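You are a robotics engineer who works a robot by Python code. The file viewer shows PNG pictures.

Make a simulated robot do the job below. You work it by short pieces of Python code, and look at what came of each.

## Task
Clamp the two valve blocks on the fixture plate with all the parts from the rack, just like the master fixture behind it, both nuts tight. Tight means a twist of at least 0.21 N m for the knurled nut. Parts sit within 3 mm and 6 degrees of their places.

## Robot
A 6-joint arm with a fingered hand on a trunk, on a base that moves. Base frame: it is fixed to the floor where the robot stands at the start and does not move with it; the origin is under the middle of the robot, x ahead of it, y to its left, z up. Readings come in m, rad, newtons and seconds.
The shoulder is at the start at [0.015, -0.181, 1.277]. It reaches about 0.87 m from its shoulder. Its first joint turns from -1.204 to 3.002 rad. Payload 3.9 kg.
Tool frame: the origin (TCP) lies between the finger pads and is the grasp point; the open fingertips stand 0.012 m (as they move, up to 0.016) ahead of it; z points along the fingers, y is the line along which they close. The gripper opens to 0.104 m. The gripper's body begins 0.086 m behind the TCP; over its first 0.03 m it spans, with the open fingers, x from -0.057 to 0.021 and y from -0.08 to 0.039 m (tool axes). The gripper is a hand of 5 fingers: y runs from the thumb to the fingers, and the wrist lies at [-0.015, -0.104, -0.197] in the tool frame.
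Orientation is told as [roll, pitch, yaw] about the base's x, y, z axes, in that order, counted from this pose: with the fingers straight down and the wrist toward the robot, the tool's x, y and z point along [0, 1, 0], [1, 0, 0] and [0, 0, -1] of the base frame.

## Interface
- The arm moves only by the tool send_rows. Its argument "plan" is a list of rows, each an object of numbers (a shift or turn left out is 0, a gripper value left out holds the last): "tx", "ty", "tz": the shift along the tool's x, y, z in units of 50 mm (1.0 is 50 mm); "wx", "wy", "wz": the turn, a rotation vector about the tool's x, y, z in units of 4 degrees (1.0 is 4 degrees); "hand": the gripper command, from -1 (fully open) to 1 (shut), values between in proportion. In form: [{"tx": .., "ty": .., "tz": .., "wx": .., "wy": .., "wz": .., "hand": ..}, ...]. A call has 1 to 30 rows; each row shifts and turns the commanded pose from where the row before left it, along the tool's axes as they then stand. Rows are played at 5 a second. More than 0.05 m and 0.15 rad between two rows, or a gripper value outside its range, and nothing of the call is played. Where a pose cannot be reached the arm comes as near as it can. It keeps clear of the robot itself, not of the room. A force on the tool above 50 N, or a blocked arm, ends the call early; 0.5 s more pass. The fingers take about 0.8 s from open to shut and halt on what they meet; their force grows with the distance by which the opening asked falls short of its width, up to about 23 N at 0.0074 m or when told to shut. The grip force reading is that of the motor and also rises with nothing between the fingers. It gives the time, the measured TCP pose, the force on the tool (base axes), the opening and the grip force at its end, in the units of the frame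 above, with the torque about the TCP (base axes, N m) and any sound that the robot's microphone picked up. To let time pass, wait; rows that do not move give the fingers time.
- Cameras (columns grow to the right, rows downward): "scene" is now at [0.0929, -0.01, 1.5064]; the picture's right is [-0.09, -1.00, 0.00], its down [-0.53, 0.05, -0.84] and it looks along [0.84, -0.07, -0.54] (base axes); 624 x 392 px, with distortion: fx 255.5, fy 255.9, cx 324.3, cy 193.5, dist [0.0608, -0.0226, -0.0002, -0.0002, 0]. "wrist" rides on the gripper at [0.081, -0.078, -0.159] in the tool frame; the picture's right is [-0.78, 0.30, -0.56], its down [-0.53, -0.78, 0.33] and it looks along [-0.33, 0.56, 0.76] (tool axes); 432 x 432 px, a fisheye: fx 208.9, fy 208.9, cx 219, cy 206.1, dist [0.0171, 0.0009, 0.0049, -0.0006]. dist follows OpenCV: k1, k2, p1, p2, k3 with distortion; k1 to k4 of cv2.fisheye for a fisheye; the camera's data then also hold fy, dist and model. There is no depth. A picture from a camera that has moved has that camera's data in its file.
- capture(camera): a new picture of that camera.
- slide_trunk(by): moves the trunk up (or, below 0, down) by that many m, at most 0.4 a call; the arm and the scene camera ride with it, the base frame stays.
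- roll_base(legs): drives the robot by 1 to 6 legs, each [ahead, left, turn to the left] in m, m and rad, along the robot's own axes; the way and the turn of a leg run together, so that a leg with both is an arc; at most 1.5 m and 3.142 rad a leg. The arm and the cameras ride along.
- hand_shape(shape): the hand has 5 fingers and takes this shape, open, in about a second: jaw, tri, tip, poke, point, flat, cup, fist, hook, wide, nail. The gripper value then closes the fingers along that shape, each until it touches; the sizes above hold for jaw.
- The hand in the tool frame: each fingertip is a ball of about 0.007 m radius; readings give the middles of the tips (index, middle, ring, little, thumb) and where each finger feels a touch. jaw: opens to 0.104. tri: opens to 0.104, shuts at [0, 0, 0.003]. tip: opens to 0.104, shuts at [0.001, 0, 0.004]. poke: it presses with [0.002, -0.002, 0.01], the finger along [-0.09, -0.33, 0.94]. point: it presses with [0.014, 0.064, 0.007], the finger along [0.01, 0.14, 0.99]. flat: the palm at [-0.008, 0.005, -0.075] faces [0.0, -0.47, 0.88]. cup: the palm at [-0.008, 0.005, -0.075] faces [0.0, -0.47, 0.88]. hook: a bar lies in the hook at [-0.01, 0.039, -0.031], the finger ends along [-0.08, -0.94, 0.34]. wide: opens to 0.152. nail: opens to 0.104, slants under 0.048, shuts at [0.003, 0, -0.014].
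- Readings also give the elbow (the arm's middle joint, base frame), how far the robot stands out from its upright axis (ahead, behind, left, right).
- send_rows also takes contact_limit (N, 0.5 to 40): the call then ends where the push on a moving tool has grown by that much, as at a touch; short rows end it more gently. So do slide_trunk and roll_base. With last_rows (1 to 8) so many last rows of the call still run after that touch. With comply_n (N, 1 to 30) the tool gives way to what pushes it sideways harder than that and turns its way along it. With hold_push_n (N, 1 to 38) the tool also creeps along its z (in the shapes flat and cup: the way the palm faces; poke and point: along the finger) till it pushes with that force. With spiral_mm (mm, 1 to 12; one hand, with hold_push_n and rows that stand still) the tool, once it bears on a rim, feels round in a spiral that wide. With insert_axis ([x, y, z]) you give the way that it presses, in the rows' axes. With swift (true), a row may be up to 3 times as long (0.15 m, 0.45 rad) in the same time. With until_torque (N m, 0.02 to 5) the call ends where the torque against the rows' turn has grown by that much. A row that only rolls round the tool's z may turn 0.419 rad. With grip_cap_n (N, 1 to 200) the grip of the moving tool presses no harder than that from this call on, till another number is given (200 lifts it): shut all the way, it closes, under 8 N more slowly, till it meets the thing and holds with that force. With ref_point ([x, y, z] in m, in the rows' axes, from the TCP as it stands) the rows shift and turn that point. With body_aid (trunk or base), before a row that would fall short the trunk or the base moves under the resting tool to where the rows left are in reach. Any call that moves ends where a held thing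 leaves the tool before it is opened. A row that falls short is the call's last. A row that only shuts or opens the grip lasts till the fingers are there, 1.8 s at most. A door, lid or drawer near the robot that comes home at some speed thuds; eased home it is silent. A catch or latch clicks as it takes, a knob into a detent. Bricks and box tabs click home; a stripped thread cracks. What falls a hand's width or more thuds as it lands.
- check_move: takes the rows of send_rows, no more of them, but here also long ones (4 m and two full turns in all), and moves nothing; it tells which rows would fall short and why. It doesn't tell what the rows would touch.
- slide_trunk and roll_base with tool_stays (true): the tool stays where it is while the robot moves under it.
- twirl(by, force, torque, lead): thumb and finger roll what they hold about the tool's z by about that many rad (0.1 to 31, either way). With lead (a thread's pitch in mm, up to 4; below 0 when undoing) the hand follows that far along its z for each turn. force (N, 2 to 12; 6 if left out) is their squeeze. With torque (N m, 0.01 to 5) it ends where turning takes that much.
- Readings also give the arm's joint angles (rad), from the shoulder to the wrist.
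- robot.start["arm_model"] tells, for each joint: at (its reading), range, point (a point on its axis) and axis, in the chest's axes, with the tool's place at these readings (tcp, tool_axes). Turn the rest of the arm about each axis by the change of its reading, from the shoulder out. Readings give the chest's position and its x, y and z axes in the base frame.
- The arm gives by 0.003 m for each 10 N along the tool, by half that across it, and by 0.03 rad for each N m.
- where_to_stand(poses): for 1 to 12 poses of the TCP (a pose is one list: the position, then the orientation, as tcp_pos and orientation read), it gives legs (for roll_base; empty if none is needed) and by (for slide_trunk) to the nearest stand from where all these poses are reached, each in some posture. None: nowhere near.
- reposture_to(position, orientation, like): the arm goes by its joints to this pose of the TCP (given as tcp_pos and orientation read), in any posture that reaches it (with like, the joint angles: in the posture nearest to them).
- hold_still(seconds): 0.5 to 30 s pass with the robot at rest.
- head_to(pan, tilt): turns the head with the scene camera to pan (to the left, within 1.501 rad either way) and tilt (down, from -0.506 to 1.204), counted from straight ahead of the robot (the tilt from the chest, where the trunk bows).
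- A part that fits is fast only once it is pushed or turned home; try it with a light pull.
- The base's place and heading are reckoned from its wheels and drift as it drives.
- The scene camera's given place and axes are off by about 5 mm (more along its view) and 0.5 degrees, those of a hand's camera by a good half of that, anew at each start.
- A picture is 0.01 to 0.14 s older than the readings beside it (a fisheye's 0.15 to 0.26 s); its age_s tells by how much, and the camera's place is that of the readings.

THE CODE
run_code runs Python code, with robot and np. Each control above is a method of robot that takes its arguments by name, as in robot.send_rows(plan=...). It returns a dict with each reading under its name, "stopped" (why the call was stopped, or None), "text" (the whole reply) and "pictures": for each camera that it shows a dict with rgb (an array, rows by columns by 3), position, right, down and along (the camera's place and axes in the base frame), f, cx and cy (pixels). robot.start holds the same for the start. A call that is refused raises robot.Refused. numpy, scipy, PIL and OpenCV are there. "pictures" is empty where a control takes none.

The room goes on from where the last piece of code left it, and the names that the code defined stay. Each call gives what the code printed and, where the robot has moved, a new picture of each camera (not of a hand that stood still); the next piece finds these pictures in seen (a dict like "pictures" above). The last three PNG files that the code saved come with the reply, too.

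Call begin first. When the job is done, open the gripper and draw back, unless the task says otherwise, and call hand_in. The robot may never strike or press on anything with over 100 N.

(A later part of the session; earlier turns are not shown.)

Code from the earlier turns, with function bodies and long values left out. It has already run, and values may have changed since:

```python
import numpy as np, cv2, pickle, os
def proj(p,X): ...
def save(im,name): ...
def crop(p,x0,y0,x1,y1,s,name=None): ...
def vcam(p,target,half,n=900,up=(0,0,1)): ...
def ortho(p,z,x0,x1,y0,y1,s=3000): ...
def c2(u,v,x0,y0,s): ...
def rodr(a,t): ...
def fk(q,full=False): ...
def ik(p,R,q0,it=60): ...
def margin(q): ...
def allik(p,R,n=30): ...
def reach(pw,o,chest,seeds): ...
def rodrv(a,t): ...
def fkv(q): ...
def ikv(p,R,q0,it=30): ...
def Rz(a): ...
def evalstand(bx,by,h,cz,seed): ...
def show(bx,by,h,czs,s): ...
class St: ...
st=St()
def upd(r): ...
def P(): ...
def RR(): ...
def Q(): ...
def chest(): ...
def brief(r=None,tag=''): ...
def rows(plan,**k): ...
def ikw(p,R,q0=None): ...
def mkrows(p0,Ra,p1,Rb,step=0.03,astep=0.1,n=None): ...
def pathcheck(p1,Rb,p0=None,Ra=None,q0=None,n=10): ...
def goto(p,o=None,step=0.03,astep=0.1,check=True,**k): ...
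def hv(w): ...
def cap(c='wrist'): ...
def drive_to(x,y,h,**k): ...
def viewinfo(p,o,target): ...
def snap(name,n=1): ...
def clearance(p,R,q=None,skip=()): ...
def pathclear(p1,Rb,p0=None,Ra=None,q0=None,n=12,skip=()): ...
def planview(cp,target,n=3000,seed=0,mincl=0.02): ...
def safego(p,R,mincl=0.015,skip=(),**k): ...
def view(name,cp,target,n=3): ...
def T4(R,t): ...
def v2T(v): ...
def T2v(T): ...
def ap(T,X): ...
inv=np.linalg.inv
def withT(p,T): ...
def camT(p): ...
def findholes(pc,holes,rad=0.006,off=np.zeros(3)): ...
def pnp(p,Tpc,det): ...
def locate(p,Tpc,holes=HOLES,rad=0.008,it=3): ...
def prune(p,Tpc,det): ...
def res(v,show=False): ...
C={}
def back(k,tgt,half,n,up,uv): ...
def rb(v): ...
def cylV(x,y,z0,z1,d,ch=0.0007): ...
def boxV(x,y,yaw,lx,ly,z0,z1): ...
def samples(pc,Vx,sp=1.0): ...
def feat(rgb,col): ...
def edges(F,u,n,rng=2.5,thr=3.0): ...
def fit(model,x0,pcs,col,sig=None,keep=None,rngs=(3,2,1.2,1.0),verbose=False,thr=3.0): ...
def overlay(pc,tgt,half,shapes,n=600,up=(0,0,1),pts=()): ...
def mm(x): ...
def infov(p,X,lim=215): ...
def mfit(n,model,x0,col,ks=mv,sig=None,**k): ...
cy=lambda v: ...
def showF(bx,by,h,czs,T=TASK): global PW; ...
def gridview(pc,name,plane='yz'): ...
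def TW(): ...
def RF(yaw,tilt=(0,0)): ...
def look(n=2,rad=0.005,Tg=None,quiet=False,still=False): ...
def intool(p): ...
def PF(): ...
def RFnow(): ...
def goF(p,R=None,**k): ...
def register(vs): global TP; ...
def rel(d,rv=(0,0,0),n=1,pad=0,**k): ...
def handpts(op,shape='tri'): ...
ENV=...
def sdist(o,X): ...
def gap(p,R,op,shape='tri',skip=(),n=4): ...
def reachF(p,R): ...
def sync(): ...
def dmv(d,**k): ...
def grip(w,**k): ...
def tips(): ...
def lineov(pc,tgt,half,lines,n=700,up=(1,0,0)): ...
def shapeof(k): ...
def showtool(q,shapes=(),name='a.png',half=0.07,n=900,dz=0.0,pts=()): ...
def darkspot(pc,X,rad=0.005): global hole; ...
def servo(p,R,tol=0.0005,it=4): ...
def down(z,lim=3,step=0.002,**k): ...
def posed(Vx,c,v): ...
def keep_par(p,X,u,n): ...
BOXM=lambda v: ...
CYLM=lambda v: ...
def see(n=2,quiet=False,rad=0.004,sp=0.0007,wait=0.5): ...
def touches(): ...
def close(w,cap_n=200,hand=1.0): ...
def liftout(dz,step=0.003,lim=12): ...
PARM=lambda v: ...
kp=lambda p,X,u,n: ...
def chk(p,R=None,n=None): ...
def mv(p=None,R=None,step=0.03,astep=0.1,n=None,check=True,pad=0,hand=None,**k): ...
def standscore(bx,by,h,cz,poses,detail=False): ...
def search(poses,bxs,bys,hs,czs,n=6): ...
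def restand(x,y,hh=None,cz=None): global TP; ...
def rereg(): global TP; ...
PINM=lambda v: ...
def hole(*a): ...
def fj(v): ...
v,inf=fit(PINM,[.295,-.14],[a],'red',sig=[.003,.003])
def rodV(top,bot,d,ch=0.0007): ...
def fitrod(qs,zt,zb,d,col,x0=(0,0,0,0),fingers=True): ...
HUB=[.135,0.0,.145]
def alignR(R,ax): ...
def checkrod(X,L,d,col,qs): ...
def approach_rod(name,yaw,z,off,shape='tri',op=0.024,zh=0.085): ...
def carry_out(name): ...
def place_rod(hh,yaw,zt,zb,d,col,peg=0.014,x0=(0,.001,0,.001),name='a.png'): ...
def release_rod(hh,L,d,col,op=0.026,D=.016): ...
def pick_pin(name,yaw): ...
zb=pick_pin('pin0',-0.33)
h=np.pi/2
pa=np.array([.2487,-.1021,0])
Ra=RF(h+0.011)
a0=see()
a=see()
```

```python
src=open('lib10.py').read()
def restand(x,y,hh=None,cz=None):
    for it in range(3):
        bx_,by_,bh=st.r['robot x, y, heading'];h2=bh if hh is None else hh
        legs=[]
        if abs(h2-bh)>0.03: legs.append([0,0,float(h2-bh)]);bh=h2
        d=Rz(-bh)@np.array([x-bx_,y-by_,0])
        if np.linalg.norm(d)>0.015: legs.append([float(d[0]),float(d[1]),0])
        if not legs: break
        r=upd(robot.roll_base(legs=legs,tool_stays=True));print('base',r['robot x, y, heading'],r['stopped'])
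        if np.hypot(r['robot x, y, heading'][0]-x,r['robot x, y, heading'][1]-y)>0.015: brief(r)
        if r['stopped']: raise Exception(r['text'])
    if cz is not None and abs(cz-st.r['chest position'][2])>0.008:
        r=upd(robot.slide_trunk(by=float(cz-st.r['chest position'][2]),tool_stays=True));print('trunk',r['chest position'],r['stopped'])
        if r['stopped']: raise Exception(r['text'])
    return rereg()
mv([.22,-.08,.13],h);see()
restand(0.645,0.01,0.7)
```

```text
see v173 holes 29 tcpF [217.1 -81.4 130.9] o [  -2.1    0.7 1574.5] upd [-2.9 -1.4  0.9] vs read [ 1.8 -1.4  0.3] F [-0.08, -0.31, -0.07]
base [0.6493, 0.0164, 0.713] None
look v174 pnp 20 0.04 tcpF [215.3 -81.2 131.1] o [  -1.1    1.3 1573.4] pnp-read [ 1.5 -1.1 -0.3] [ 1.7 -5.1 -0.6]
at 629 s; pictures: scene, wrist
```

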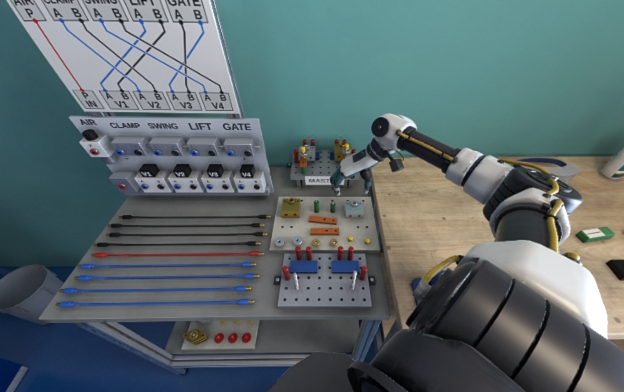

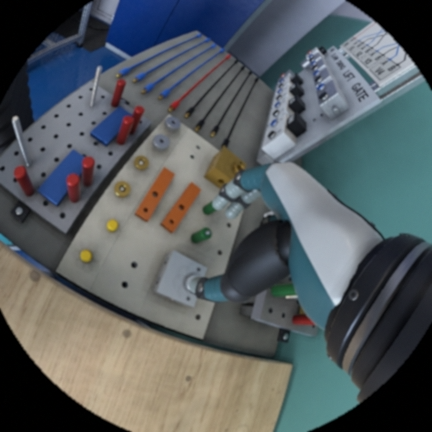

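```python
print(reachF(pa+[0,0,.025],Ra))
mv(pa+[0,0,.1],Ra);a0=see();mv(pa+[0,0,.055],Ra,step=0.01);a=see()
ALUM=lambda v:boxV(v[0],v[1],v[2],.056,.06,-0.001,.026)
v,inf=fit(ALUM,[.2427,-.1016,.01],[a0,a],'any',sig=[.003,.003,.03]);print(mm(v),inf['n'],inf['rms'],tips())
showtool(a,[ALUM(v),shapeof('postS')],half=0.09,dz=0.02);
```

```text
(0.67, 1.04, array([-0.042, -0.241,  0.29 ]))
see v175 holes 27 tcpF [ 248.6 -103.5   99.4] o [  -1.8   -0.9 1581.6] upd [-0.1 -1.4 -0.6] vs read [-0.3 -0.9  0.2] F [-0.2, 0.01, 0.06]
see v176 holes 20 tcpF [ 248.3 -101.3   54.8] o [  -2.7   -2.  1581.7] upd [-0.4  0.8 -0.2] vs read [-0.3 -0.4 -0.5] F [-0.01, -0.25, 0.18]
[ 241.4 -101.7    8.9] 241 0.35 [[9.2, 41.1, 3.6], [-8.9, 41.6, 3.1], [0.1, -41.9, 2.7]]
at 633 s; pictures: scene, wrist, a.png
```

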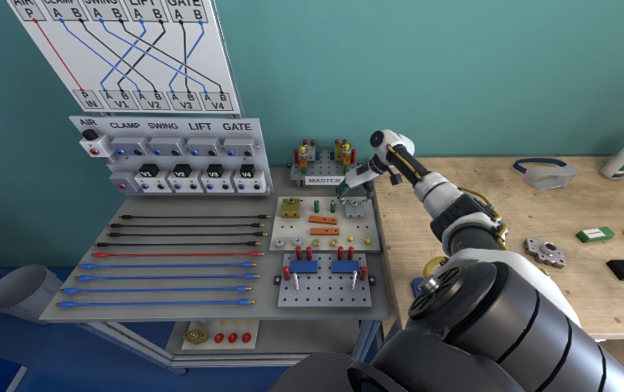

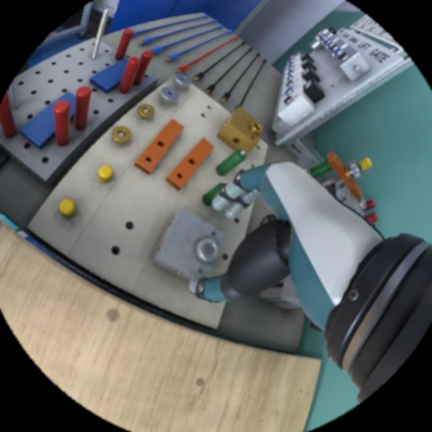

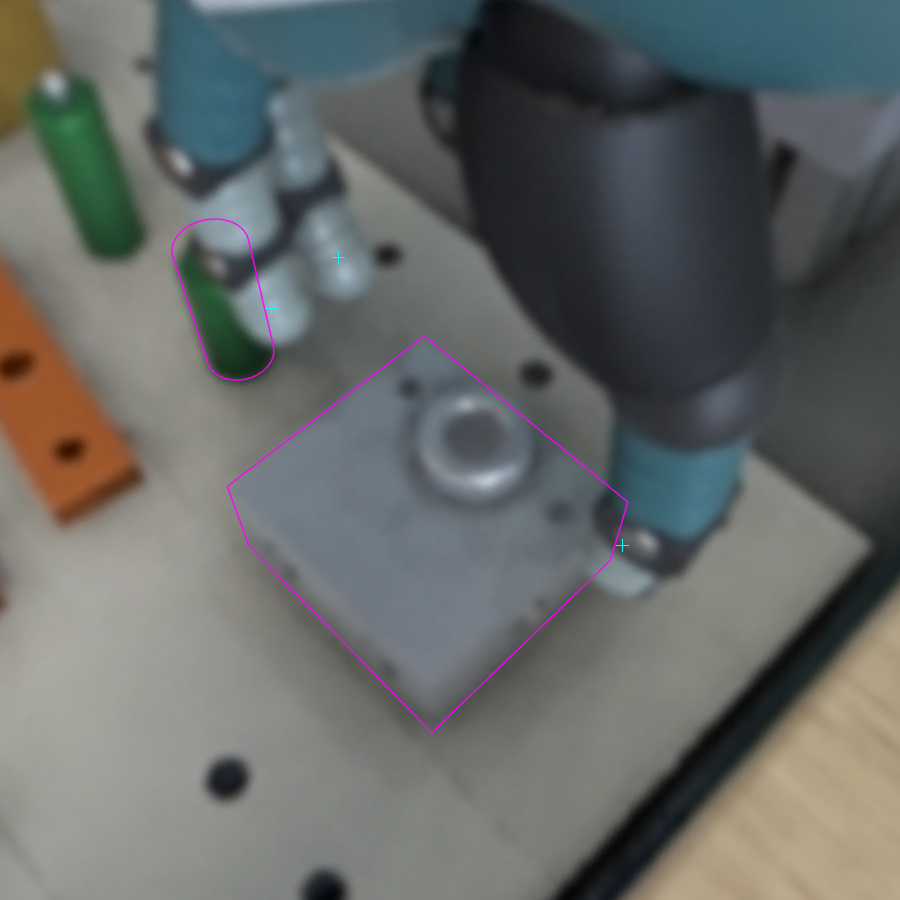

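```python
pa=np.array([.248,-.1021,0])
mv(pa+[0,0,.042],Ra,step=0.005);a=see()
r=mv(pa+[0,0,.0235],Ra,step=0.004,contact_limit=3);a=see();print(touches())
if not r['stopped'] and not touches():
    pre=a;close(0.06);a=see();pick_b=a
    liftout(0.009);dmv([0,0,.03],step=0.01);a2=see();print(touches(),tips())
    B0=ap(inv(pre['TF']),ALUM([.242,-.1016,.01]))
    save(np.hstack([showtool(q,[ap(q['TF'],B0)],None,n=640) for q in (pre,a,a2)]),'a.png')
```

```text
see v177 holes 19 tcpF [ 247.8 -101.4   42.1] o [  -3.    -3.  1581.4] upd [-0.2  0.7  0.1] vs read [-0.5 -1.2  0.6] F [-0.06, 0.0, 0.55]
see v178 holes 16 tcpF [ 247.6 -102.6   23.5] o [  -0.4    1.9 1581.1] upd [-0.4 -0.5 -0. ] vs read [-1.8 -0.4  0.5] F [0.12, 0.25, -0.07]
[]
closed op 0.0511 g 22.8 F [-0.28, 0.22, 0.08] M [-0.04, 0.01, -0.09] ['touch: [[0.0103, 0.0304, 0.003], [-0.0071, 0.0311, 0.0038], -, -, [-0.0005, -0.0293, 0.0027]]'] [[8.5, 35.0, 3.9], [-8.9, 34.5, 4.5], [-0.2, -34.5, 2.9]]
see v179 holes 16 tcpF [ 247.6 -102.5   23.6] o [  -0.6    2.9 1580.6] upd [-0.   0.1  0.1] vs read [-1.8 -0.3  0.6] F [-0.43, 0.84, 0.38]
  z 26.6 [ 0.02 -0.01 -1.95] 0.0508;  z 29.6 [-0.02  0.11 -1.91] 0.0497;  z 32.6 [-0.19  0.14 -1.96] 0.0497;
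see v180 holes 19 tcpF [ 246.7 -102.3   62.9] o [   0.6    3.7 1581.3] upd [-0.9  0.2  0.2] vs read [-0.2 -0.9 -0.8] F [-0.23, 0.28, -2.07]
['touch: [[0.0097, 0.03, 0.0039], [-0.0079, 0.0302, 0.0046], -, -, [0.0014, -0.0305, 0.0037]]'] [[9.4, 34.5, 3.9], [-8.9, 34.5, 4.5], [0.2, -34.0, 3.0]]
at 643 s; pictures: scene, wrist, a.png
```

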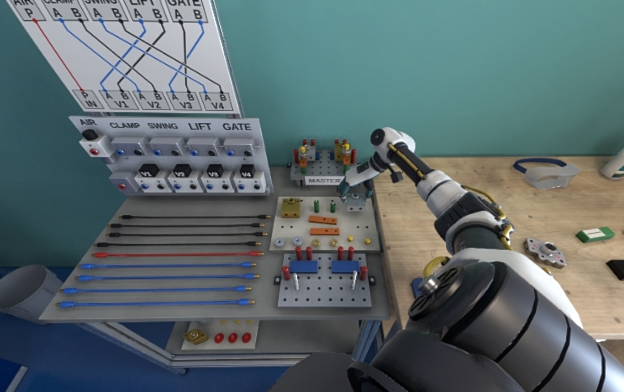

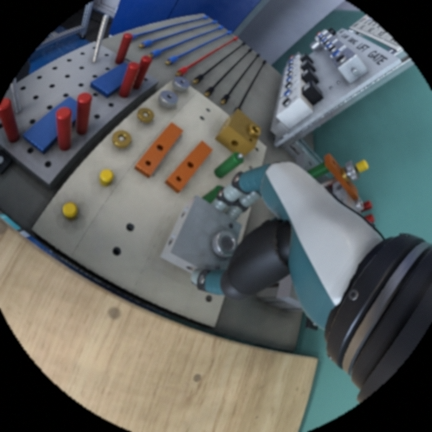

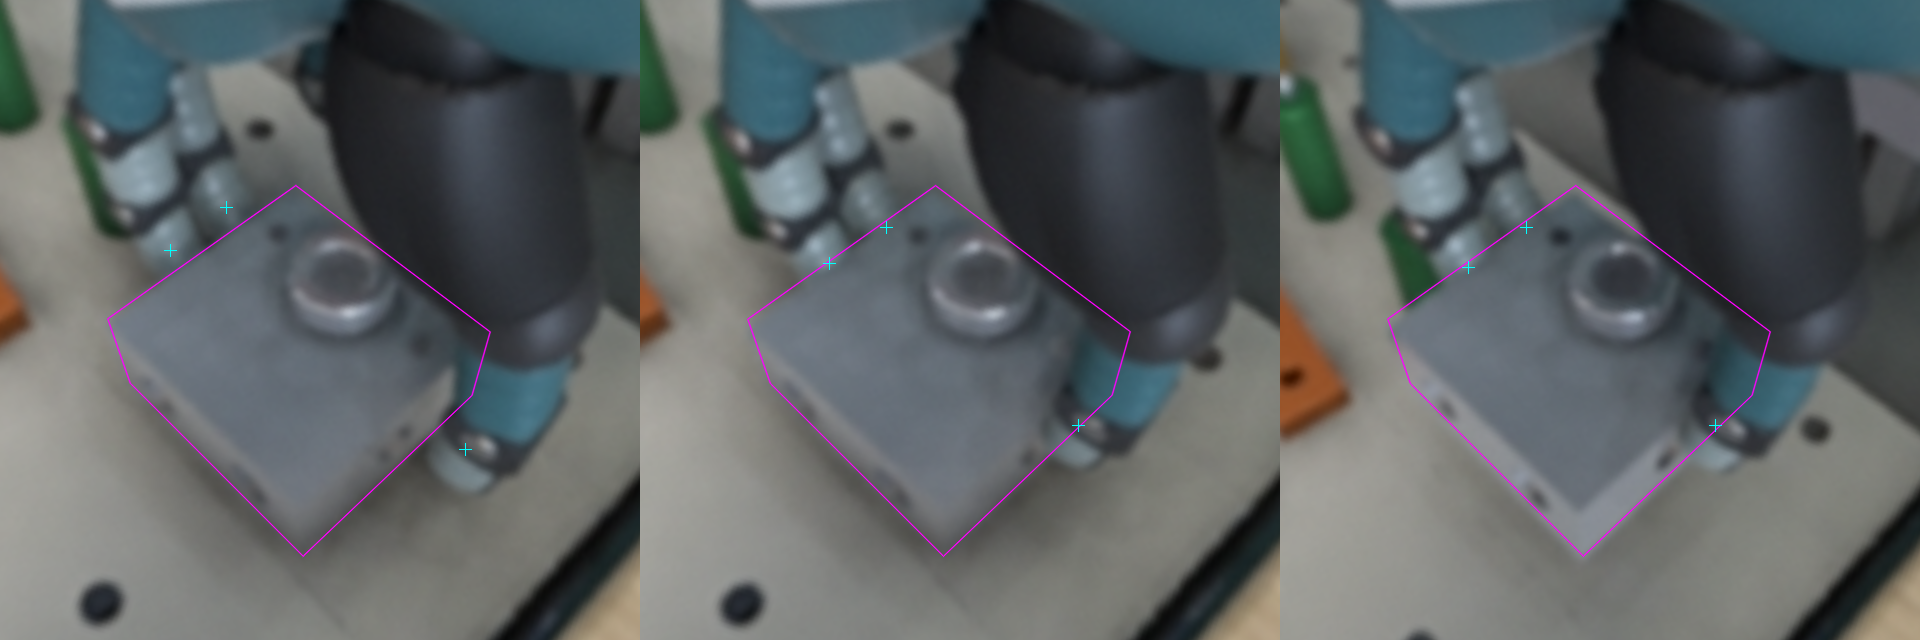

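```python
del ENV['alu'],ENV['aluboss']
mv([.24,-.1,.14],h);mv(HUB,h);restand(0.52,0.03)
Tb=inv(pre['TF'])@T4(Rz(.01),[.242,-.1016,-.001])
def toolfor(Tb,x,y,z,yaw=0): return T4(Rz(yaw),[x,y,z])@inv(Tb)
def refit_block(Tb,qs,H,col,lx=.056,ly=.06):
    B=ap(Tb,boxV(0,0,0,lx,ly,0,H));c_=B.mean(0)
    kp=lambda p,X,u,n:(X[:,0]>0.016)|((X[:,1]>0.02)&(X[:,0]<-0.017))
    v,inf=fit(lambda v:posed(B,c_,[v[0],v[1],0,0,0,v[2]]),np.zeros(3),[intool(q) for q in qs],col,sig=[.002,.002,.03],keep=kp,rngs=(2.5,1.5,1.0))
    D=T4(np.eye(3),c_+[v[0],v[1],0])@T4(Rz(v[2]),[0,0,0])@T4(np.eye(3),-c_);print('in-hand change',mm(v),inf['n'],inf['rms']);return D@Tb
T=toolfor(Tb,.022,.065,.11);mv(T[:3,3],T[:3,:3]);a=see()
T=toolfor(Tb,.022,.065,.062);mv(T[:3,3],T[:3,:3],step=0.012);b=see()
for q in (pre,a2,a,b): refit_block(Tb,[q],.027,'any')
showtool(b,[ap(b['TF']@Tb,boxV(0,0,0,.056,.06,0,.027))],half=0.08,dz=0.01);
```

```text
base [0.5181, 0.0244, 0.712] None
look v181 pnp 21 0.08 tcpF [137.7   1.7 144.2] o [   6.9    1.7 1572.2] pnp-read [-2.3 -1.5  0.5] [-0.7 -6.  -3.4]
see v182 holes 28 tcpF [ 26.6  63.1 134.8] o [  -0.8   -0.2 1572. ] upd [-1.  -0.8  0.4] vs read [ 1.2 -0.3 -1. ] F [-0.49, 0.24, -1.84]
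see v183 holes 27 tcpF [27.  64.3 86.7] o [  -2.4   -0.4 1571.6] upd [-0.6  0.4  0.2] vs read [ 1.   0.  -0.8] F [0.13, 0.19, -1.73]
in-hand change [-1.1 -0.3 -1.4] 75 0.47
in-hand change [ 1.2 -0.6 -7.2] 98 0.29
in-hand change [  0.2  -1.3 -13.1] 117 0.25
in-hand change [  0.5  -1.1 -14.5] 105 0.26
at 656 s; pictures: scene, wrist, a.png
```

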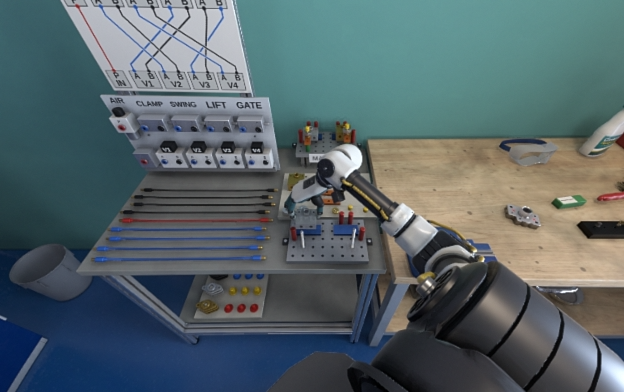

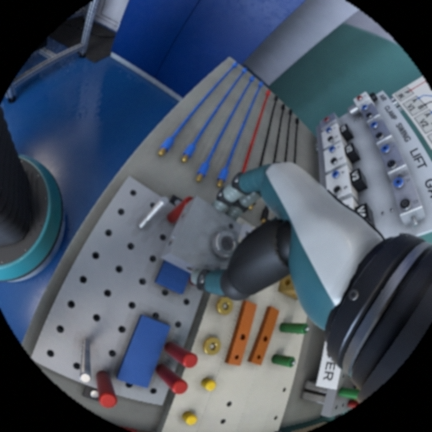

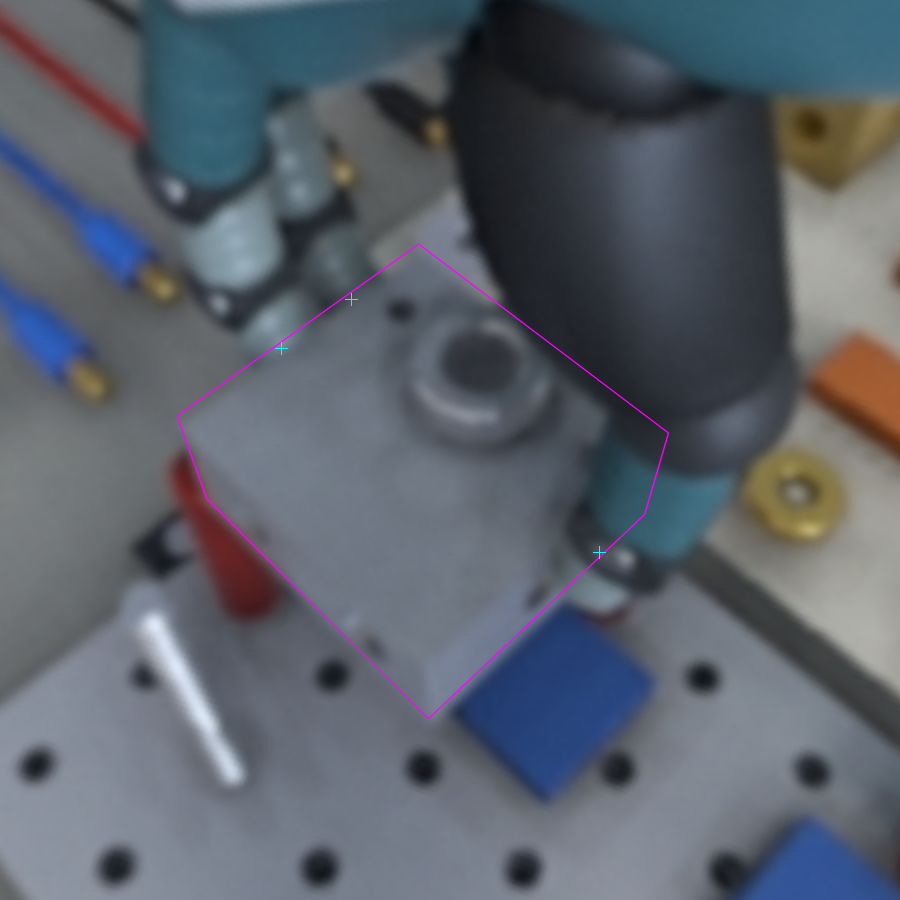

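```python
Tb1=refit_block(Tb,[a,b],.027,'any')
T=toolfor(Tb1,.0215,.0645,.059);mv(T[:3,3],T[:3,:3]);see()
T=toolfor(Tb1,.0215,.0645,.014);r=mv(T[:3,3],T[:3,:3],step=0.004,contact_limit=2.5);b=see();print(touches())
if not r['stopped']:
    Tb1=refit_block(Tb,[b],.027,'any');print(mm((b['TF']@Tb1)[:3,3]))
    T=toolfor(Tb1,.0233,.0663,.013);b2=servo(T[:3,3],T[:3,:3],tol=0.0004)
    r=down(st.T[2,3]-0.007,3.5,step=0.001);c=see();Tb2=refit_block(Tb,[c],.027,'any');print('block at',mm(T2v(c['TF']@Tb2)),touches())
    showtool(c,[boxV(.0235,.0665,0,.056,.06,.01,.036),shapeof('p20')],half=0.08,dz=0.01)
```

```text
in-hand change [  0.4  -1.3 -16.1] 221 0.36
see v184 holes 27 tcpF [27.2 64.8 83.3] o [  -1.9   -0.6 1554. ] upd [-0.3  0.2 -0.2] vs read [ 0.6 -0.1 -0.2] F [-0.2, 0.12, -2.12]
see v185 holes 20 tcpF [26.8 64.8 40.1] o [  -0.5    4.  1554.2] upd [-0.6  0.2  1.6] vs read [-0.5  0.3  0.3] F [0.02, -0.19, -1.94]
['touch: [[0.0091, 0.0302, 0.004], [-0.0092, 0.0297, 0.0041], -, -, [0.001, -0.0296, 0.0024]]']
in-hand change [  0.4  -1.1 -10.9] 125 0.26
[20.9 64.8 15.6]
servo 1 pnp 20 err [-0.1 -0.2 -0.1] rot [-2.1 -0.   2.4]
STOPPED: stopped in row 6: the force on the tool changed by as much as was aske at [29.2 65.5 36.3]
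down -> [29.2 65.5 36.3] F [0.3, 0.21, -0.5] M [-0.04, 0.02, 0.02] []
see v187 holes 21 tcpF [29.8 66.  35. ] o [   2.9    7.1 1562.7] upd [ 0.5  0.5 -1.3] vs read [ 0.5  0.5 -1.3] F [0.13, 0.61, -0.45]
in-hand change [  0.3  -1.2 -19.3] 123 0.22
block at [23.9 65.8 10.5 -5.2  3.4 10.9] ['touch: [[0.0085, 0.0301, 0.0037], [-0.0098, 0.03, 0.0041], -, -, [0.0, -0.0302, 0.0029]]']
at 664 s; pictures: scene, wrist, a.png
```

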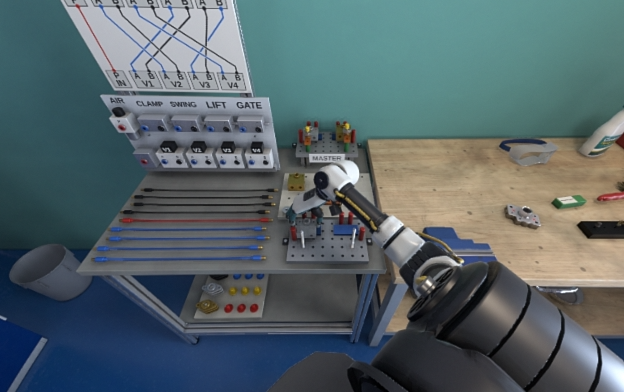

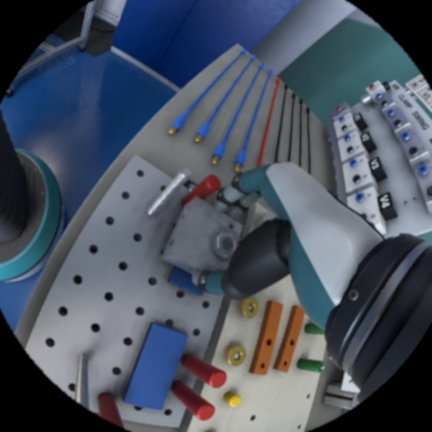

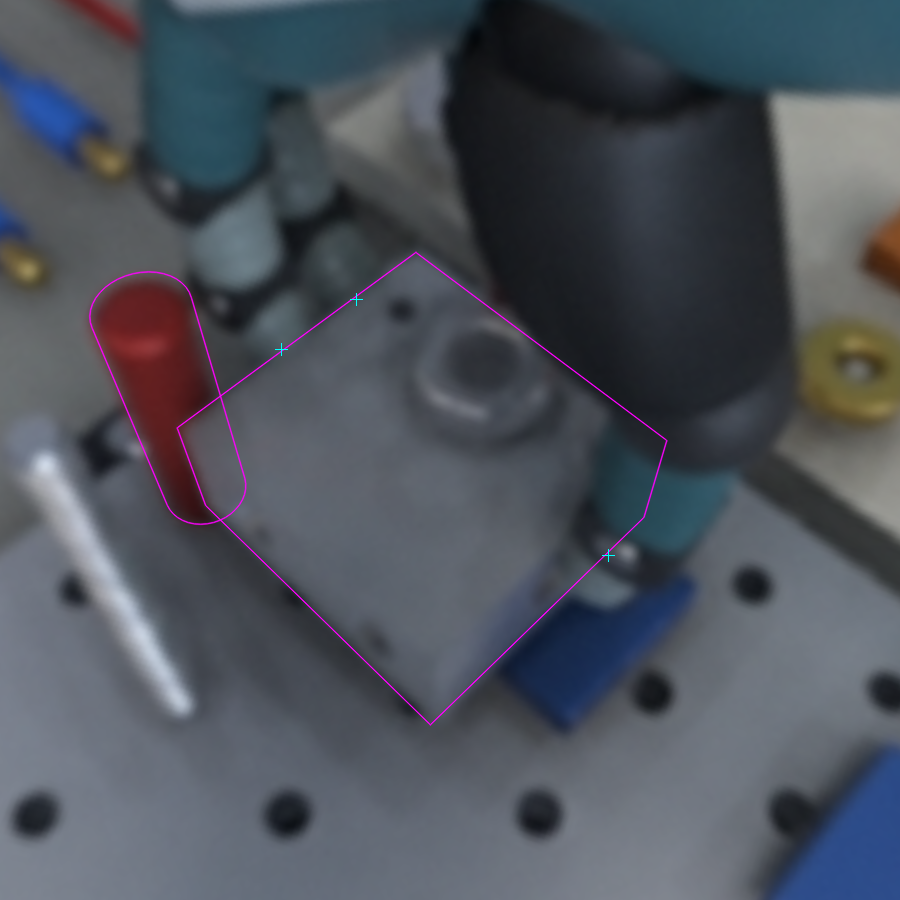

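```python
dmv([0,0,-0.0005]);rows([{'hand':hv(0.058)},{'hand':hv(0.062)},{'hand':hv(0.069)},{'hand':hv(0.069)}]);print(touches(),tips())
dmv([0,0,0.04],step=0.008);mv([.05,.06,.14],h);mv([.11,.03,.14],0.9);d1=see();mv([.13,.0,.145],0.3);d2=see()
ENV['aluP']=('b',.0235,.0665,0,.056,.06,.01,.036);ENV['aluPb']=('c',.039,.0665,.024,.01,.042)
def tophole(qs,X,rad=0.003):
    out=[]
    for q in qs:
        g=cv2.cvtColor(q['rgb'],cv2.COLOR_RGB2GRAY).astype(np.float32);s_=0.0002;ii=np.arange(-40,41)*s_;GX,GY=np.meshgrid(ii,ii,indexing='ij')
        m=proj(q,np.array(X)+np.stack([GX,GY,0*GX],-1)).astype(np.float32);pa_=cv2.remap(g,m[...,0],m[...,1],cv2.INTER_CUBIC)
        sc=cv2.GaussianBlur(pa_,(0,0),5)-cv2.GaussianBlur(pa_,(0,0),12);sc[np.hypot(GX,GY)>rad]=1e3;i,j=np.unravel_index(sc.argmin(),sc.shape);out.append([X[0]+ii[i],X[1]+ii[j]])
    return np.array(out)
def blockholes(qs,y,z):
    L=tophole(qs,[.039,y+.022,z]);R_=tophole(qs,[.039,y-.022,z]);print('holes L',mm(L).tolist(),'R',mm(R_).tolist(),'mid',mm((L+R_).mean(0)/2),'yaw deg',np.degrees(-(L-R_).mean(0)[0]/.044).round(1))
print('master alu');blockholes([C[k] for k in ['m2','m3','m4']],.0665,.036)
print('master brass');blockholes([C[k] for k in ['m2','m3','m4']],-.0665,.048)
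print('mine');blockholes([d1,d2],.0665,.036)
save(np.hstack([overlay(x,[.02,.065,.03],0.075,[shapeof(k) for k in ('aluP',)]+[cylV(*hole(*hh)[:2],0,.0555,.0146) for hh in [(2,0),(4,1),(4,2)]],n=800,up=(1,0,0)) for x in (d1,d2)]),'a.png')
```

```text
[] [[9.7, 41.0, 4.4], [-8.0, 41.1, 3.9], [0.1, -42.4, 3.6]]
see v188 holes 28 tcpF [110.   28.  141.2] o [  2.4  -2.7 896.7] upd [-0.  -2.   1.2] vs read [-0.2  0.5 -0.8] F [0.08, -0.3, 0.47]
see v189 holes 23 tcpF [129.5   1.2 144.3] o [  4.3  -0.6 301.4] upd [-0.5  1.2 -0.7] vs read [-0.9 -1.   0.1] F [0.34, -0.62, -0.01]
master alu
holes L [[40.2, 88.9], [39.0, 88.7], [39.4, 88.5]] R [[40.2, 44.5], [39.2, 44.7], [39.8, 44.5]] mid [39.6 66.6] yaw deg 0.3
master brass
holes L [[40.0, -44.7], [39.6, -44.5], [39.8, -44.3]] R [[39.8, -88.9], [39.8, -88.5], [39.6, -88.5]] mid [ 39.8 -66.6] yaw deg -0.1
mine
holes L [[39.8, 88.3], [40.0, 87.7]] R [[39.8, 43.9], [40.2, 43.9]] mid [40.  65.9] yaw deg 0.1
at 673 s; pictures: scene, wrist, a.png
```

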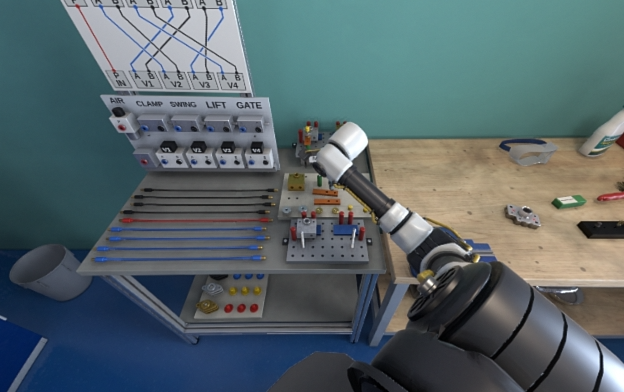

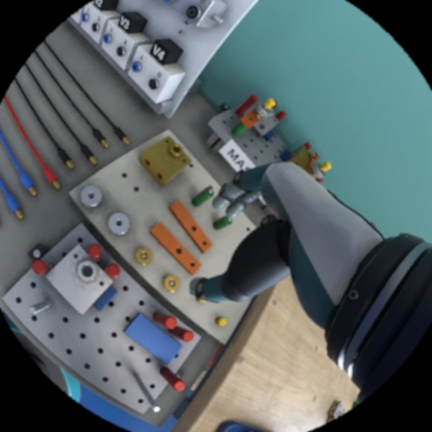

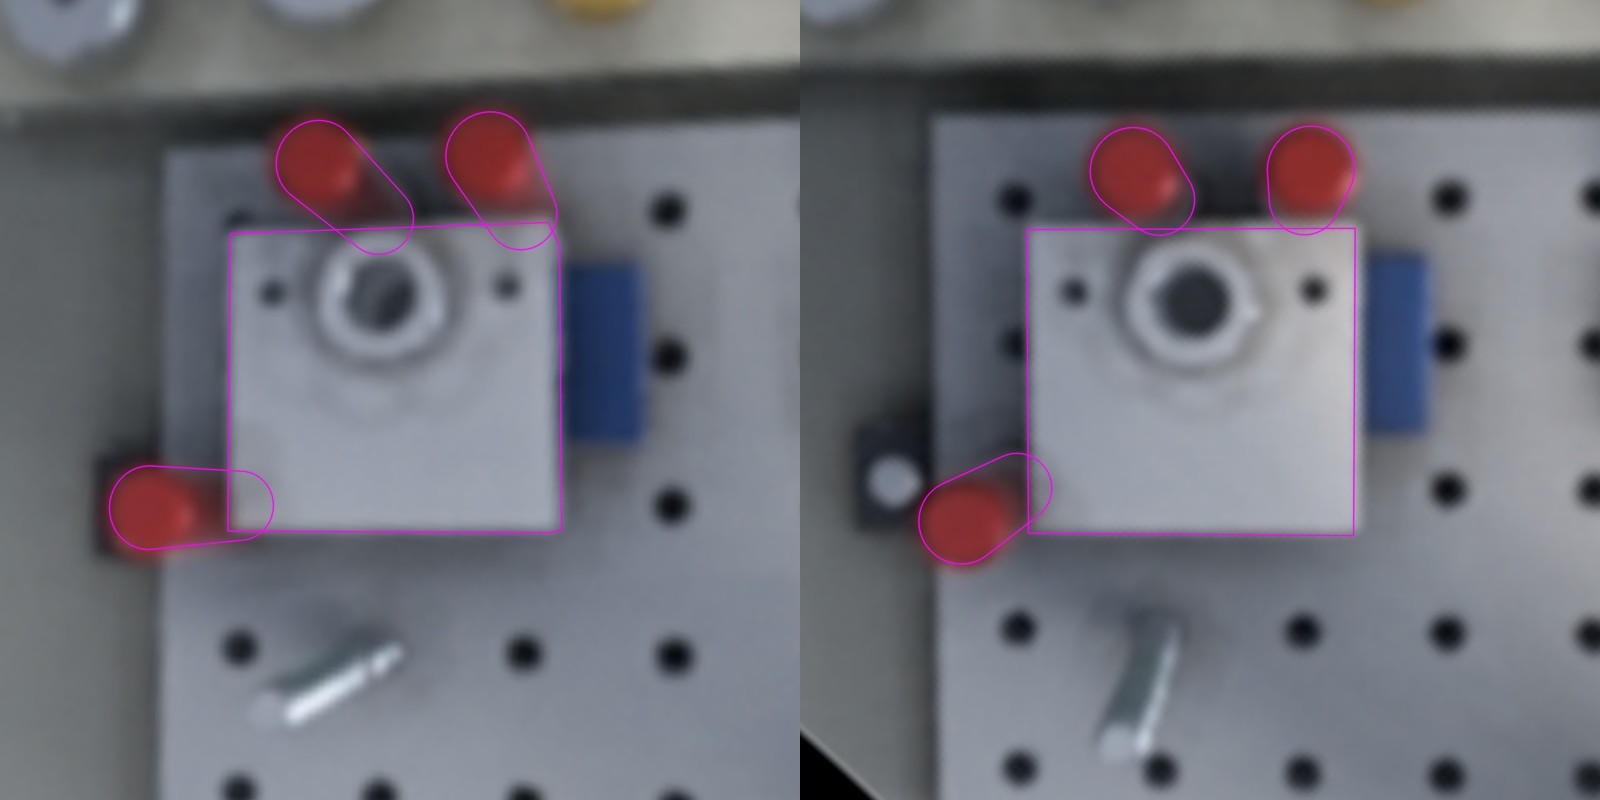

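```python
grip(0.072);mv(HUB,1.3);restand(0.645,0.06,0.68)
pb=np.array([.2442,.1146,0]);Rb_=RF(h)
print(reachF(pb+[0,0,.032],Rb_),gap(pb+[0,0,.032],Rb_,.072,skip=('brass','brassboss')))
mv([.2,.08,.14],h);see();mv(pb+[0,0,.11],Rb_);a0=see();mv(pb+[0,0,.062],Rb_,step=0.01);a=see()
BRM=lambda v:boxV(v[0],v[1],v[2],.0556,.0596,-0.001,.0375)
v,inf=fit(BRM,[.2422,.1146,.0],[a0,a],'yellow',sig=[.003,.003,.03]);print(mm(v),inf['n'],inf['rms'],tips());vb=v
showtool(a,[BRM(v),shapeof('postT')],half=0.09,dz=0.02);
```

```text
base [0.6109, 0.0511, 0.677] None
 t 679.9 p [1.1977, -0.0202, 1.0133] o [0.004, 0.003, 1.258] F [0.0, 0.3, 0.1] M [0.0, 0.01, -0.01] op 0.0724 g 0.1 
    >> cut short: leg 2
base [0.619, 0.0568, 0.679] None
 t 681.4 p [1.1979, -0.0197, 1.0128] o [0.008, 0.002, 1.259] F [-0.5, -0.5, 0.6] M [0.01, 0.0, 0.01] op 0.0725 g 0.0 
    >> cut short: leg 1
base [0.6158, 0.0535, 0.677] None
 t 682.6 p [1.2005, -0.0184, 1.0106] o [0.008, 0.004, 1.259] F [0.4, 0.2, -0.5] M [-0.03, -0.02, 0.01] op 0.0725 g 0.0 
    >> cut short: leg 1
look v190 pnp 21 0.06 tcpF [134.2  -0.6 144.5] o [   0.6    5.9 1297.4] pnp-read [ 0.9 -0.  -0.2] [-0.8 -7.6 -1.2]
(0.59, 0.63, array([-0.043, -0.036,  0.306])) [(13.3, 'postT', 'thumb'), (20.5, 'rack', 'thumb'), (30.1, 'sA', 'thumb'), (31.8, 'valves', 'middle')]
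see v191 holes 32 tcpF [199.5  81.1 141.4] o [  -2.    -5.3 1568. ] upd [-0.5  1.1  1.4] vs read [ 0.7 -0.3  1. ] F [0.19, -0.5, -0.02]
see v192 holes 20 tcpF [244.1 114.3 109. ] o [  -1.1   -0.3 1575.7] upd [-0.1 -0.3 -1. ] vs read [ 0.4 -1.1  0.4] F [-0.27, 0.25, -0.07]
see v193 holes 17 tcpF [245.1 113.6  61.5] o [  -0.4   -0.9 1568.1] upd [ 0.9 -1.  -0.5] vs read [0.4 0.  1.4] F [-0.04, 0.21, 0.23]
[242.  114.9  -0.9] 380 0.43 [[9.5, 43.4, 4.2], [-7.6, 42.7, 4.3], [0.1, -43.9, 2.2]]
at 691 s; pictures: scene, wrist, a.png
```

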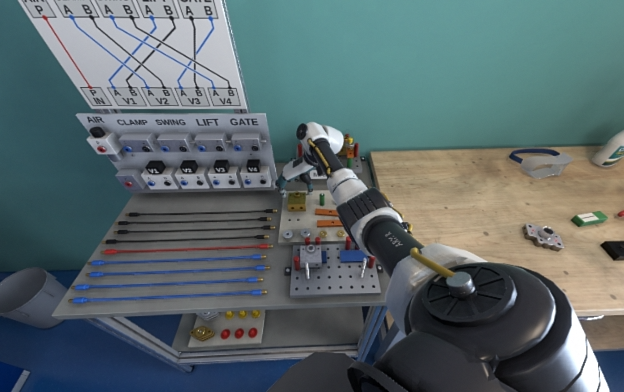

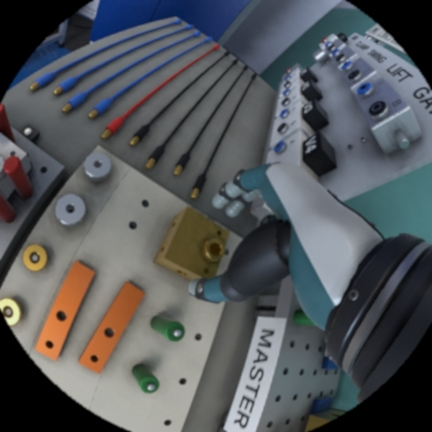

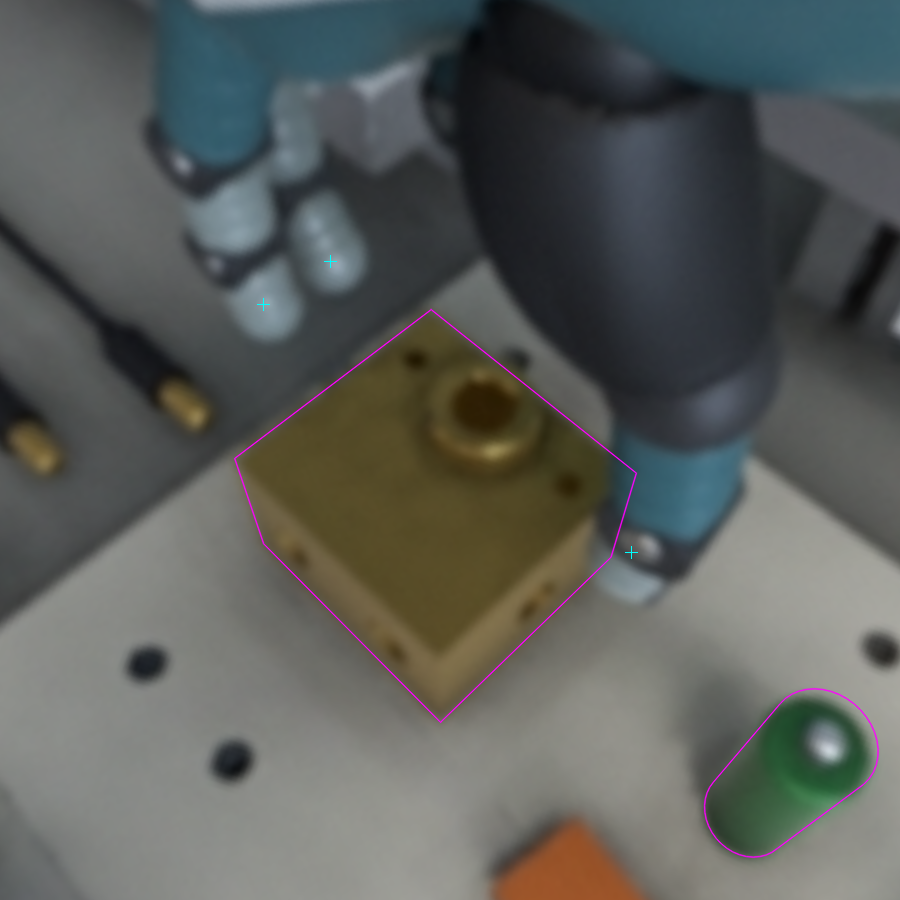

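```python
pb=np.array([.2432,.1146,0])
mv(pb+[0,0,.052],Rb_,step=0.005);a=see()
r=mv(pb+[0,0,.0325],Rb_,step=0.004,contact_limit=3);a=see();print(touches())
if not r['stopped'] and not touches():
    pre=a;close(0.06);a=see()
    liftout(0.009,lim=20);a2=see();print(touches(),tips())
    Tb=inv(pre['TF'])@T4(Rz(vb[2]),[vb[0],vb[1],-.001])
    B0=ap(Tb,boxV(0,0,0,.056,.06,0,.0385))
    save(np.hstack([showtool(q,[ap(q['TF'],B0)],None,n=640) for q in (pre,a,a2)]),'a.png')
```

```text
see v194 holes 14 tcpF [242.8 115.   52.4] o [   0.7   -1.1 1568.1] upd [-0.4  0.4  0.4] vs read [ 0.5 -0.2  1.1] F [-0.19, -0.14, 0.0]
see v195 holes 12 tcpF [243.3 114.9  31.2] o [   0.5   -0.6 1576.5] upd [ 0.1  0.3 -1.3] vs read [2.2 0.2 1. ] F [-0.31, 0.19, 0.13]
[]
closed op 0.0507 g 23.1 F [-0.06, -0.07, -0.04] M [-0.06, 0.01, -0.05] ['touch: [[0.0097, 0.0301, 0.0038], [-0.0077, 0.0296, 0.0036], -, -, [-0.0001, -0.03, 0.0032]]'] [[9.1, 35.1, 4.1], [-8.9, 34.0, 3.1], [0.5, -34.3, 2.6]]
see v196 holes 12 tcpF [242.9 114.4  30.6] o [   0.5   -0.8 1576.1] upd [-0.4 -0.6 -0.6] vs read [ 1.6 -0.5  0.7] F [0.52, 0.67, 0.32]
  z 33.6 [ 0.79  0.51 -6.18] 0.05;  z 36.6 [-0.08 -0.04 -9.34] 0.05;  z 39.6 [-0.02 -0.07 -9.55] 0.05;
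see v197 holes 12 tcpF [242.4 113.6  41.2] o [   1.    -0.5 1576.3] upd [-0.6 -0.8  1.7] vs read [ 1.1 -0.6 -0.6] F [0.37, -0.18, -9.3]
['touch: [[0.0092, 0.0305, 0.0037], [-0.0079, 0.0299, 0.0043], -, -, [-0.0003, -0.0295, 0.0029]]'] [[9.5, 33.5, 3.8], [-7.6, 35.8, 3.1], [-0.2, -34.8, 2.9]]
at 700 s; pictures: scene, wrist, a.png
```

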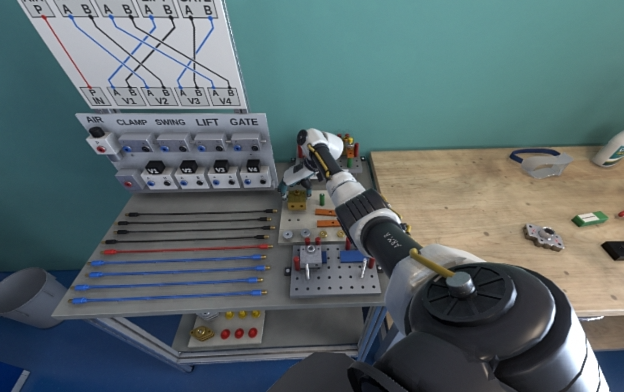

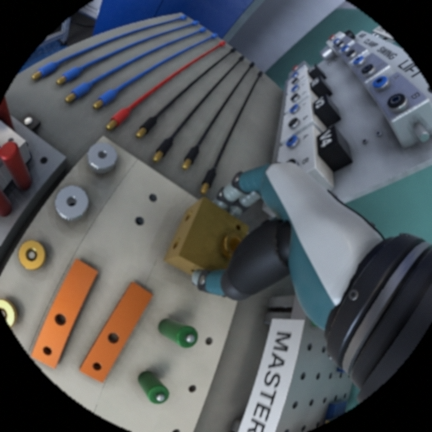

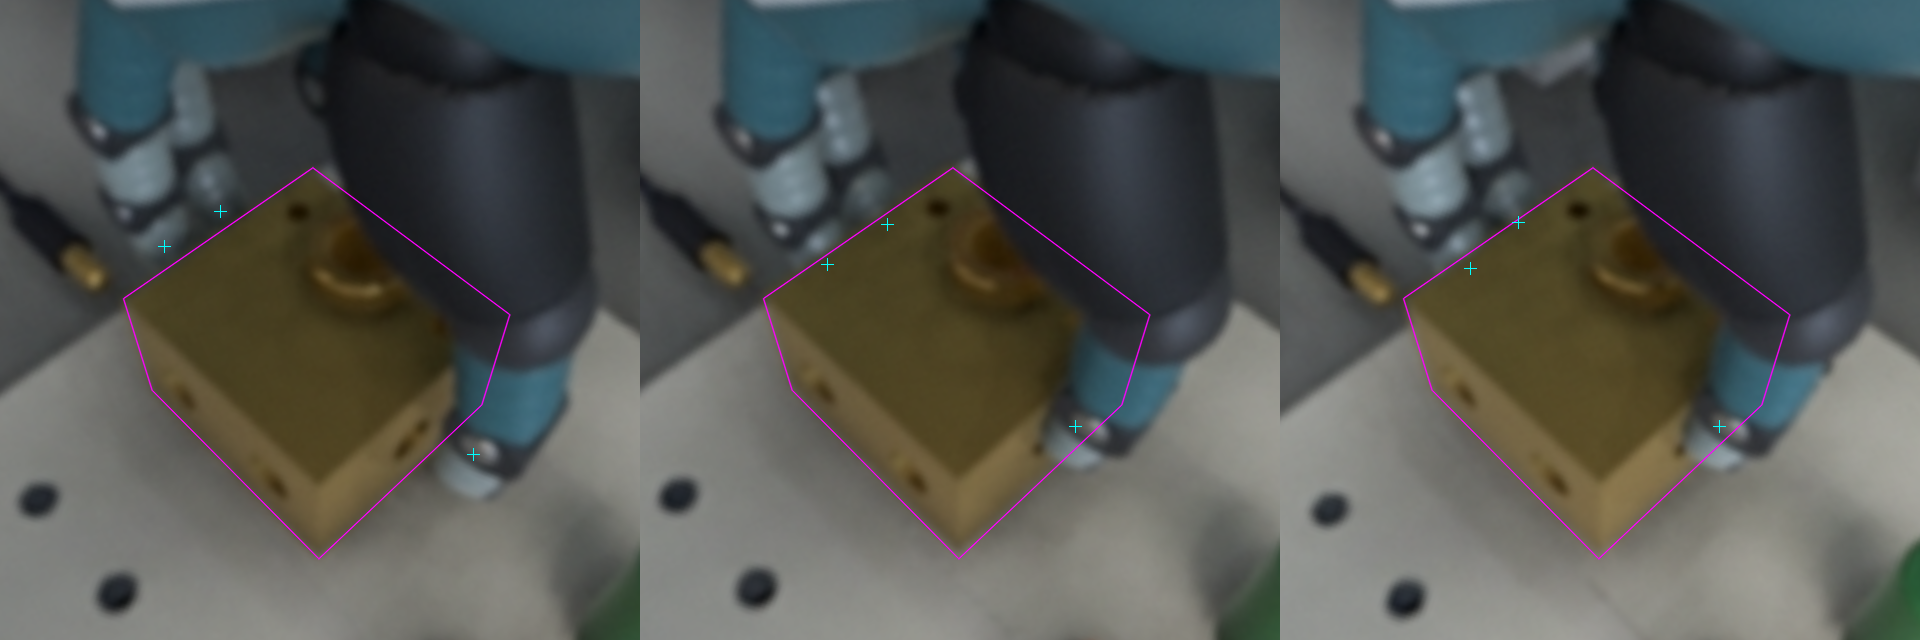

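```python
a3=see(wait=6);print(touches())
for q in (pre,a2,a3): refit_block(Tb,[q],.0385,'yellow',.0556,.0596)
print([mm(tophole([intool(q)],ap(Tb,[.016,.022,.0385]))) for q in (pre,a2,a3)])
pl_=np.array([[.24,.11,.11,h],[.17,.05,.13,h],[.1,-.02,.135,h],[.025,-.066,.135,h],[.025,-.066,.04,h]])
for s_ in [(0.616,0.053,0.677),(0.57,0.05,0.677),(0.55,0.04,0.677),(0.52,0.03,0.677),(0.6,0.05,0.55)]: print(s_,standscore(*s_,1.345,pl_,True)[0].round(2))
```

```text
see v198 holes 12 tcpF [242.4 113.5  41.2] o [   1.2   -0.7 1576.5] upd [ 0.  -0.1  0. ] vs read [ 1.  -0.7 -0.5] F [-0.08, 0.1, -9.58]
['touch: [[0.0084, 0.0304, 0.0036], [-0.0081, 0.0299, 0.0034], -, -, [0.0012, -0.0293, 0.0032]]']
in-hand change [-0.1  0.2 -8.5] 121 0.38
in-hand change [ -0.4   0.5 -10.8] 121 0.29
in-hand change [0.1 0.5 6.2] 122 0.32
[array([[-14.4,  21.9]]), array([[-15. ,  22.3]]), array([[-14.8,  22.1]])]
(0.616, 0.053, 0.677) [ 0.49  0.57 -9.   -9.   -9.  ]
(0.57, 0.05, 0.677) [-9.    0.47  0.79 -9.    0.37]
(0.55, 0.04, 0.677) [-9.    0.45  0.72 -9.    0.61]
(0.52, 0.03, 0.677) [-9.    0.4   0.57 -9.    0.82]
(0.6, 0.05, 0.55) [ 0.09  0.37  0.59 -9.    0.62]
at 706 s; pictures: scene, wrist
```

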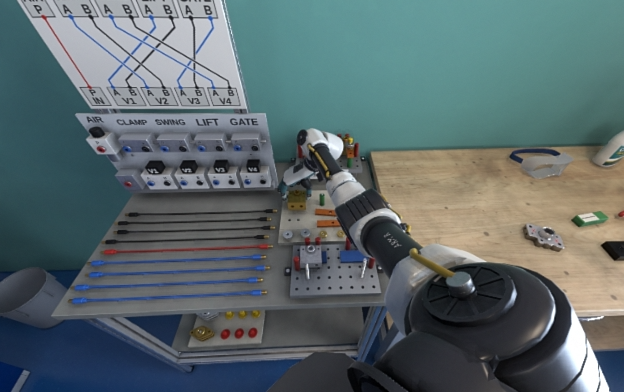

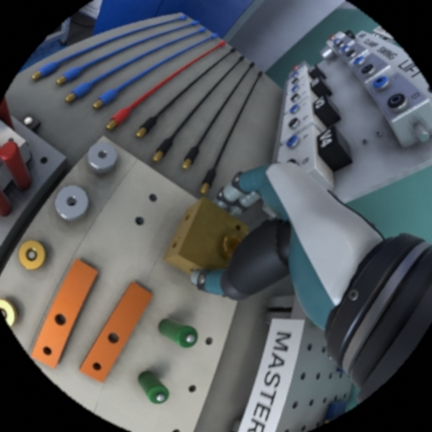

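```python
pl_=np.array([[.165,0,.085,h],[.14,-.066,.105,h],[.025,-.066,.105,h],[.025,-.066,.04,h],[.025,-.066,.14,h]])
for s_ in [(0.55,0.08,0.5),(0.53,0.05,0.5),(0.55,0.05,0.45),(0.5,0.0,0.6),(0.55,0.0,0.55)]: print(s_,standscore(*s_,1.345,pl_,True)[0].round(2))
del ENV['brass'],ENV['brassboss']
mv([.242,.114,.065],h,step=0.008);mv([.17,.11,.075],h,step=0.012);mv([.165,0,.085],h,step=0.012)
restand(0.55,0.03,0.5);print(touches())
mv([.14,-.064,.105],h,step=0.012)
T=toolfor(Tb,.0215,-.0645,.072);mv(T[:3,3],T[:3,:3],step=0.012);b=see();print(touches())
Tb1=refit_block(Tb,[b],.0385,'yellow',.0556,.0596);print(mm(tophole([intool(b)],ap(Tb,[.016,.022,.0385]))))
showtool(b,[ap(b['TF']@Tb1,boxV(0,0,0,.056,.06,0,.0385))],half=0.08,dz=0.01);
```

```text
(0.55, 0.08, 0.5) [0.37 0.39 0.74 0.73 0.69]
(0.53, 0.05, 0.5) [0.07 0.38 0.6  0.62 0.59]
(0.55, 0.05, 0.45) [0.3  0.36 0.54 0.58 0.53]
(0.5, 0.0, 0.6) [-9.    0.37  0.63  0.66  0.62]
(0.55, 0.0, 0.55) [0.44 0.43 0.66 0.68 0.6 ]
base [0.5544, 0.0314, 0.497] None
look v199 pnp 17 0.06 tcpF [165.1   2.1  83.7] o [   3.8    5.8 1565.2] pnp-read [ 0.6  0.2 -1.7] [ 1.2 -4.1  0.4]
['touch: [[0.0099, 0.0307, 0.0042], [-0.0087, 0.0299, 0.0034], -, -, [0.0001, -0.03, 0.0028]]']
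see v200 holes 22 tcpF [ 21.5 -65.4 105.3] o [  -1.2   -2.7 1573.3] upd [-1.4 -0.9  1.1] vs read [-0.5 -0.1  0.3] F [0.34, -0.03, -9.63]
['touch: [[0.0085, 0.0298, 0.004], [-0.0098, 0.0302, 0.004], -, -, [0.0004, -0.0298, 0.0038]]']
in-hand change [-0.7 -0.1  0.6] 111 0.33
[[-14.6  21.1]]
at 721 s; pictures: scene, wrist, a.png
```

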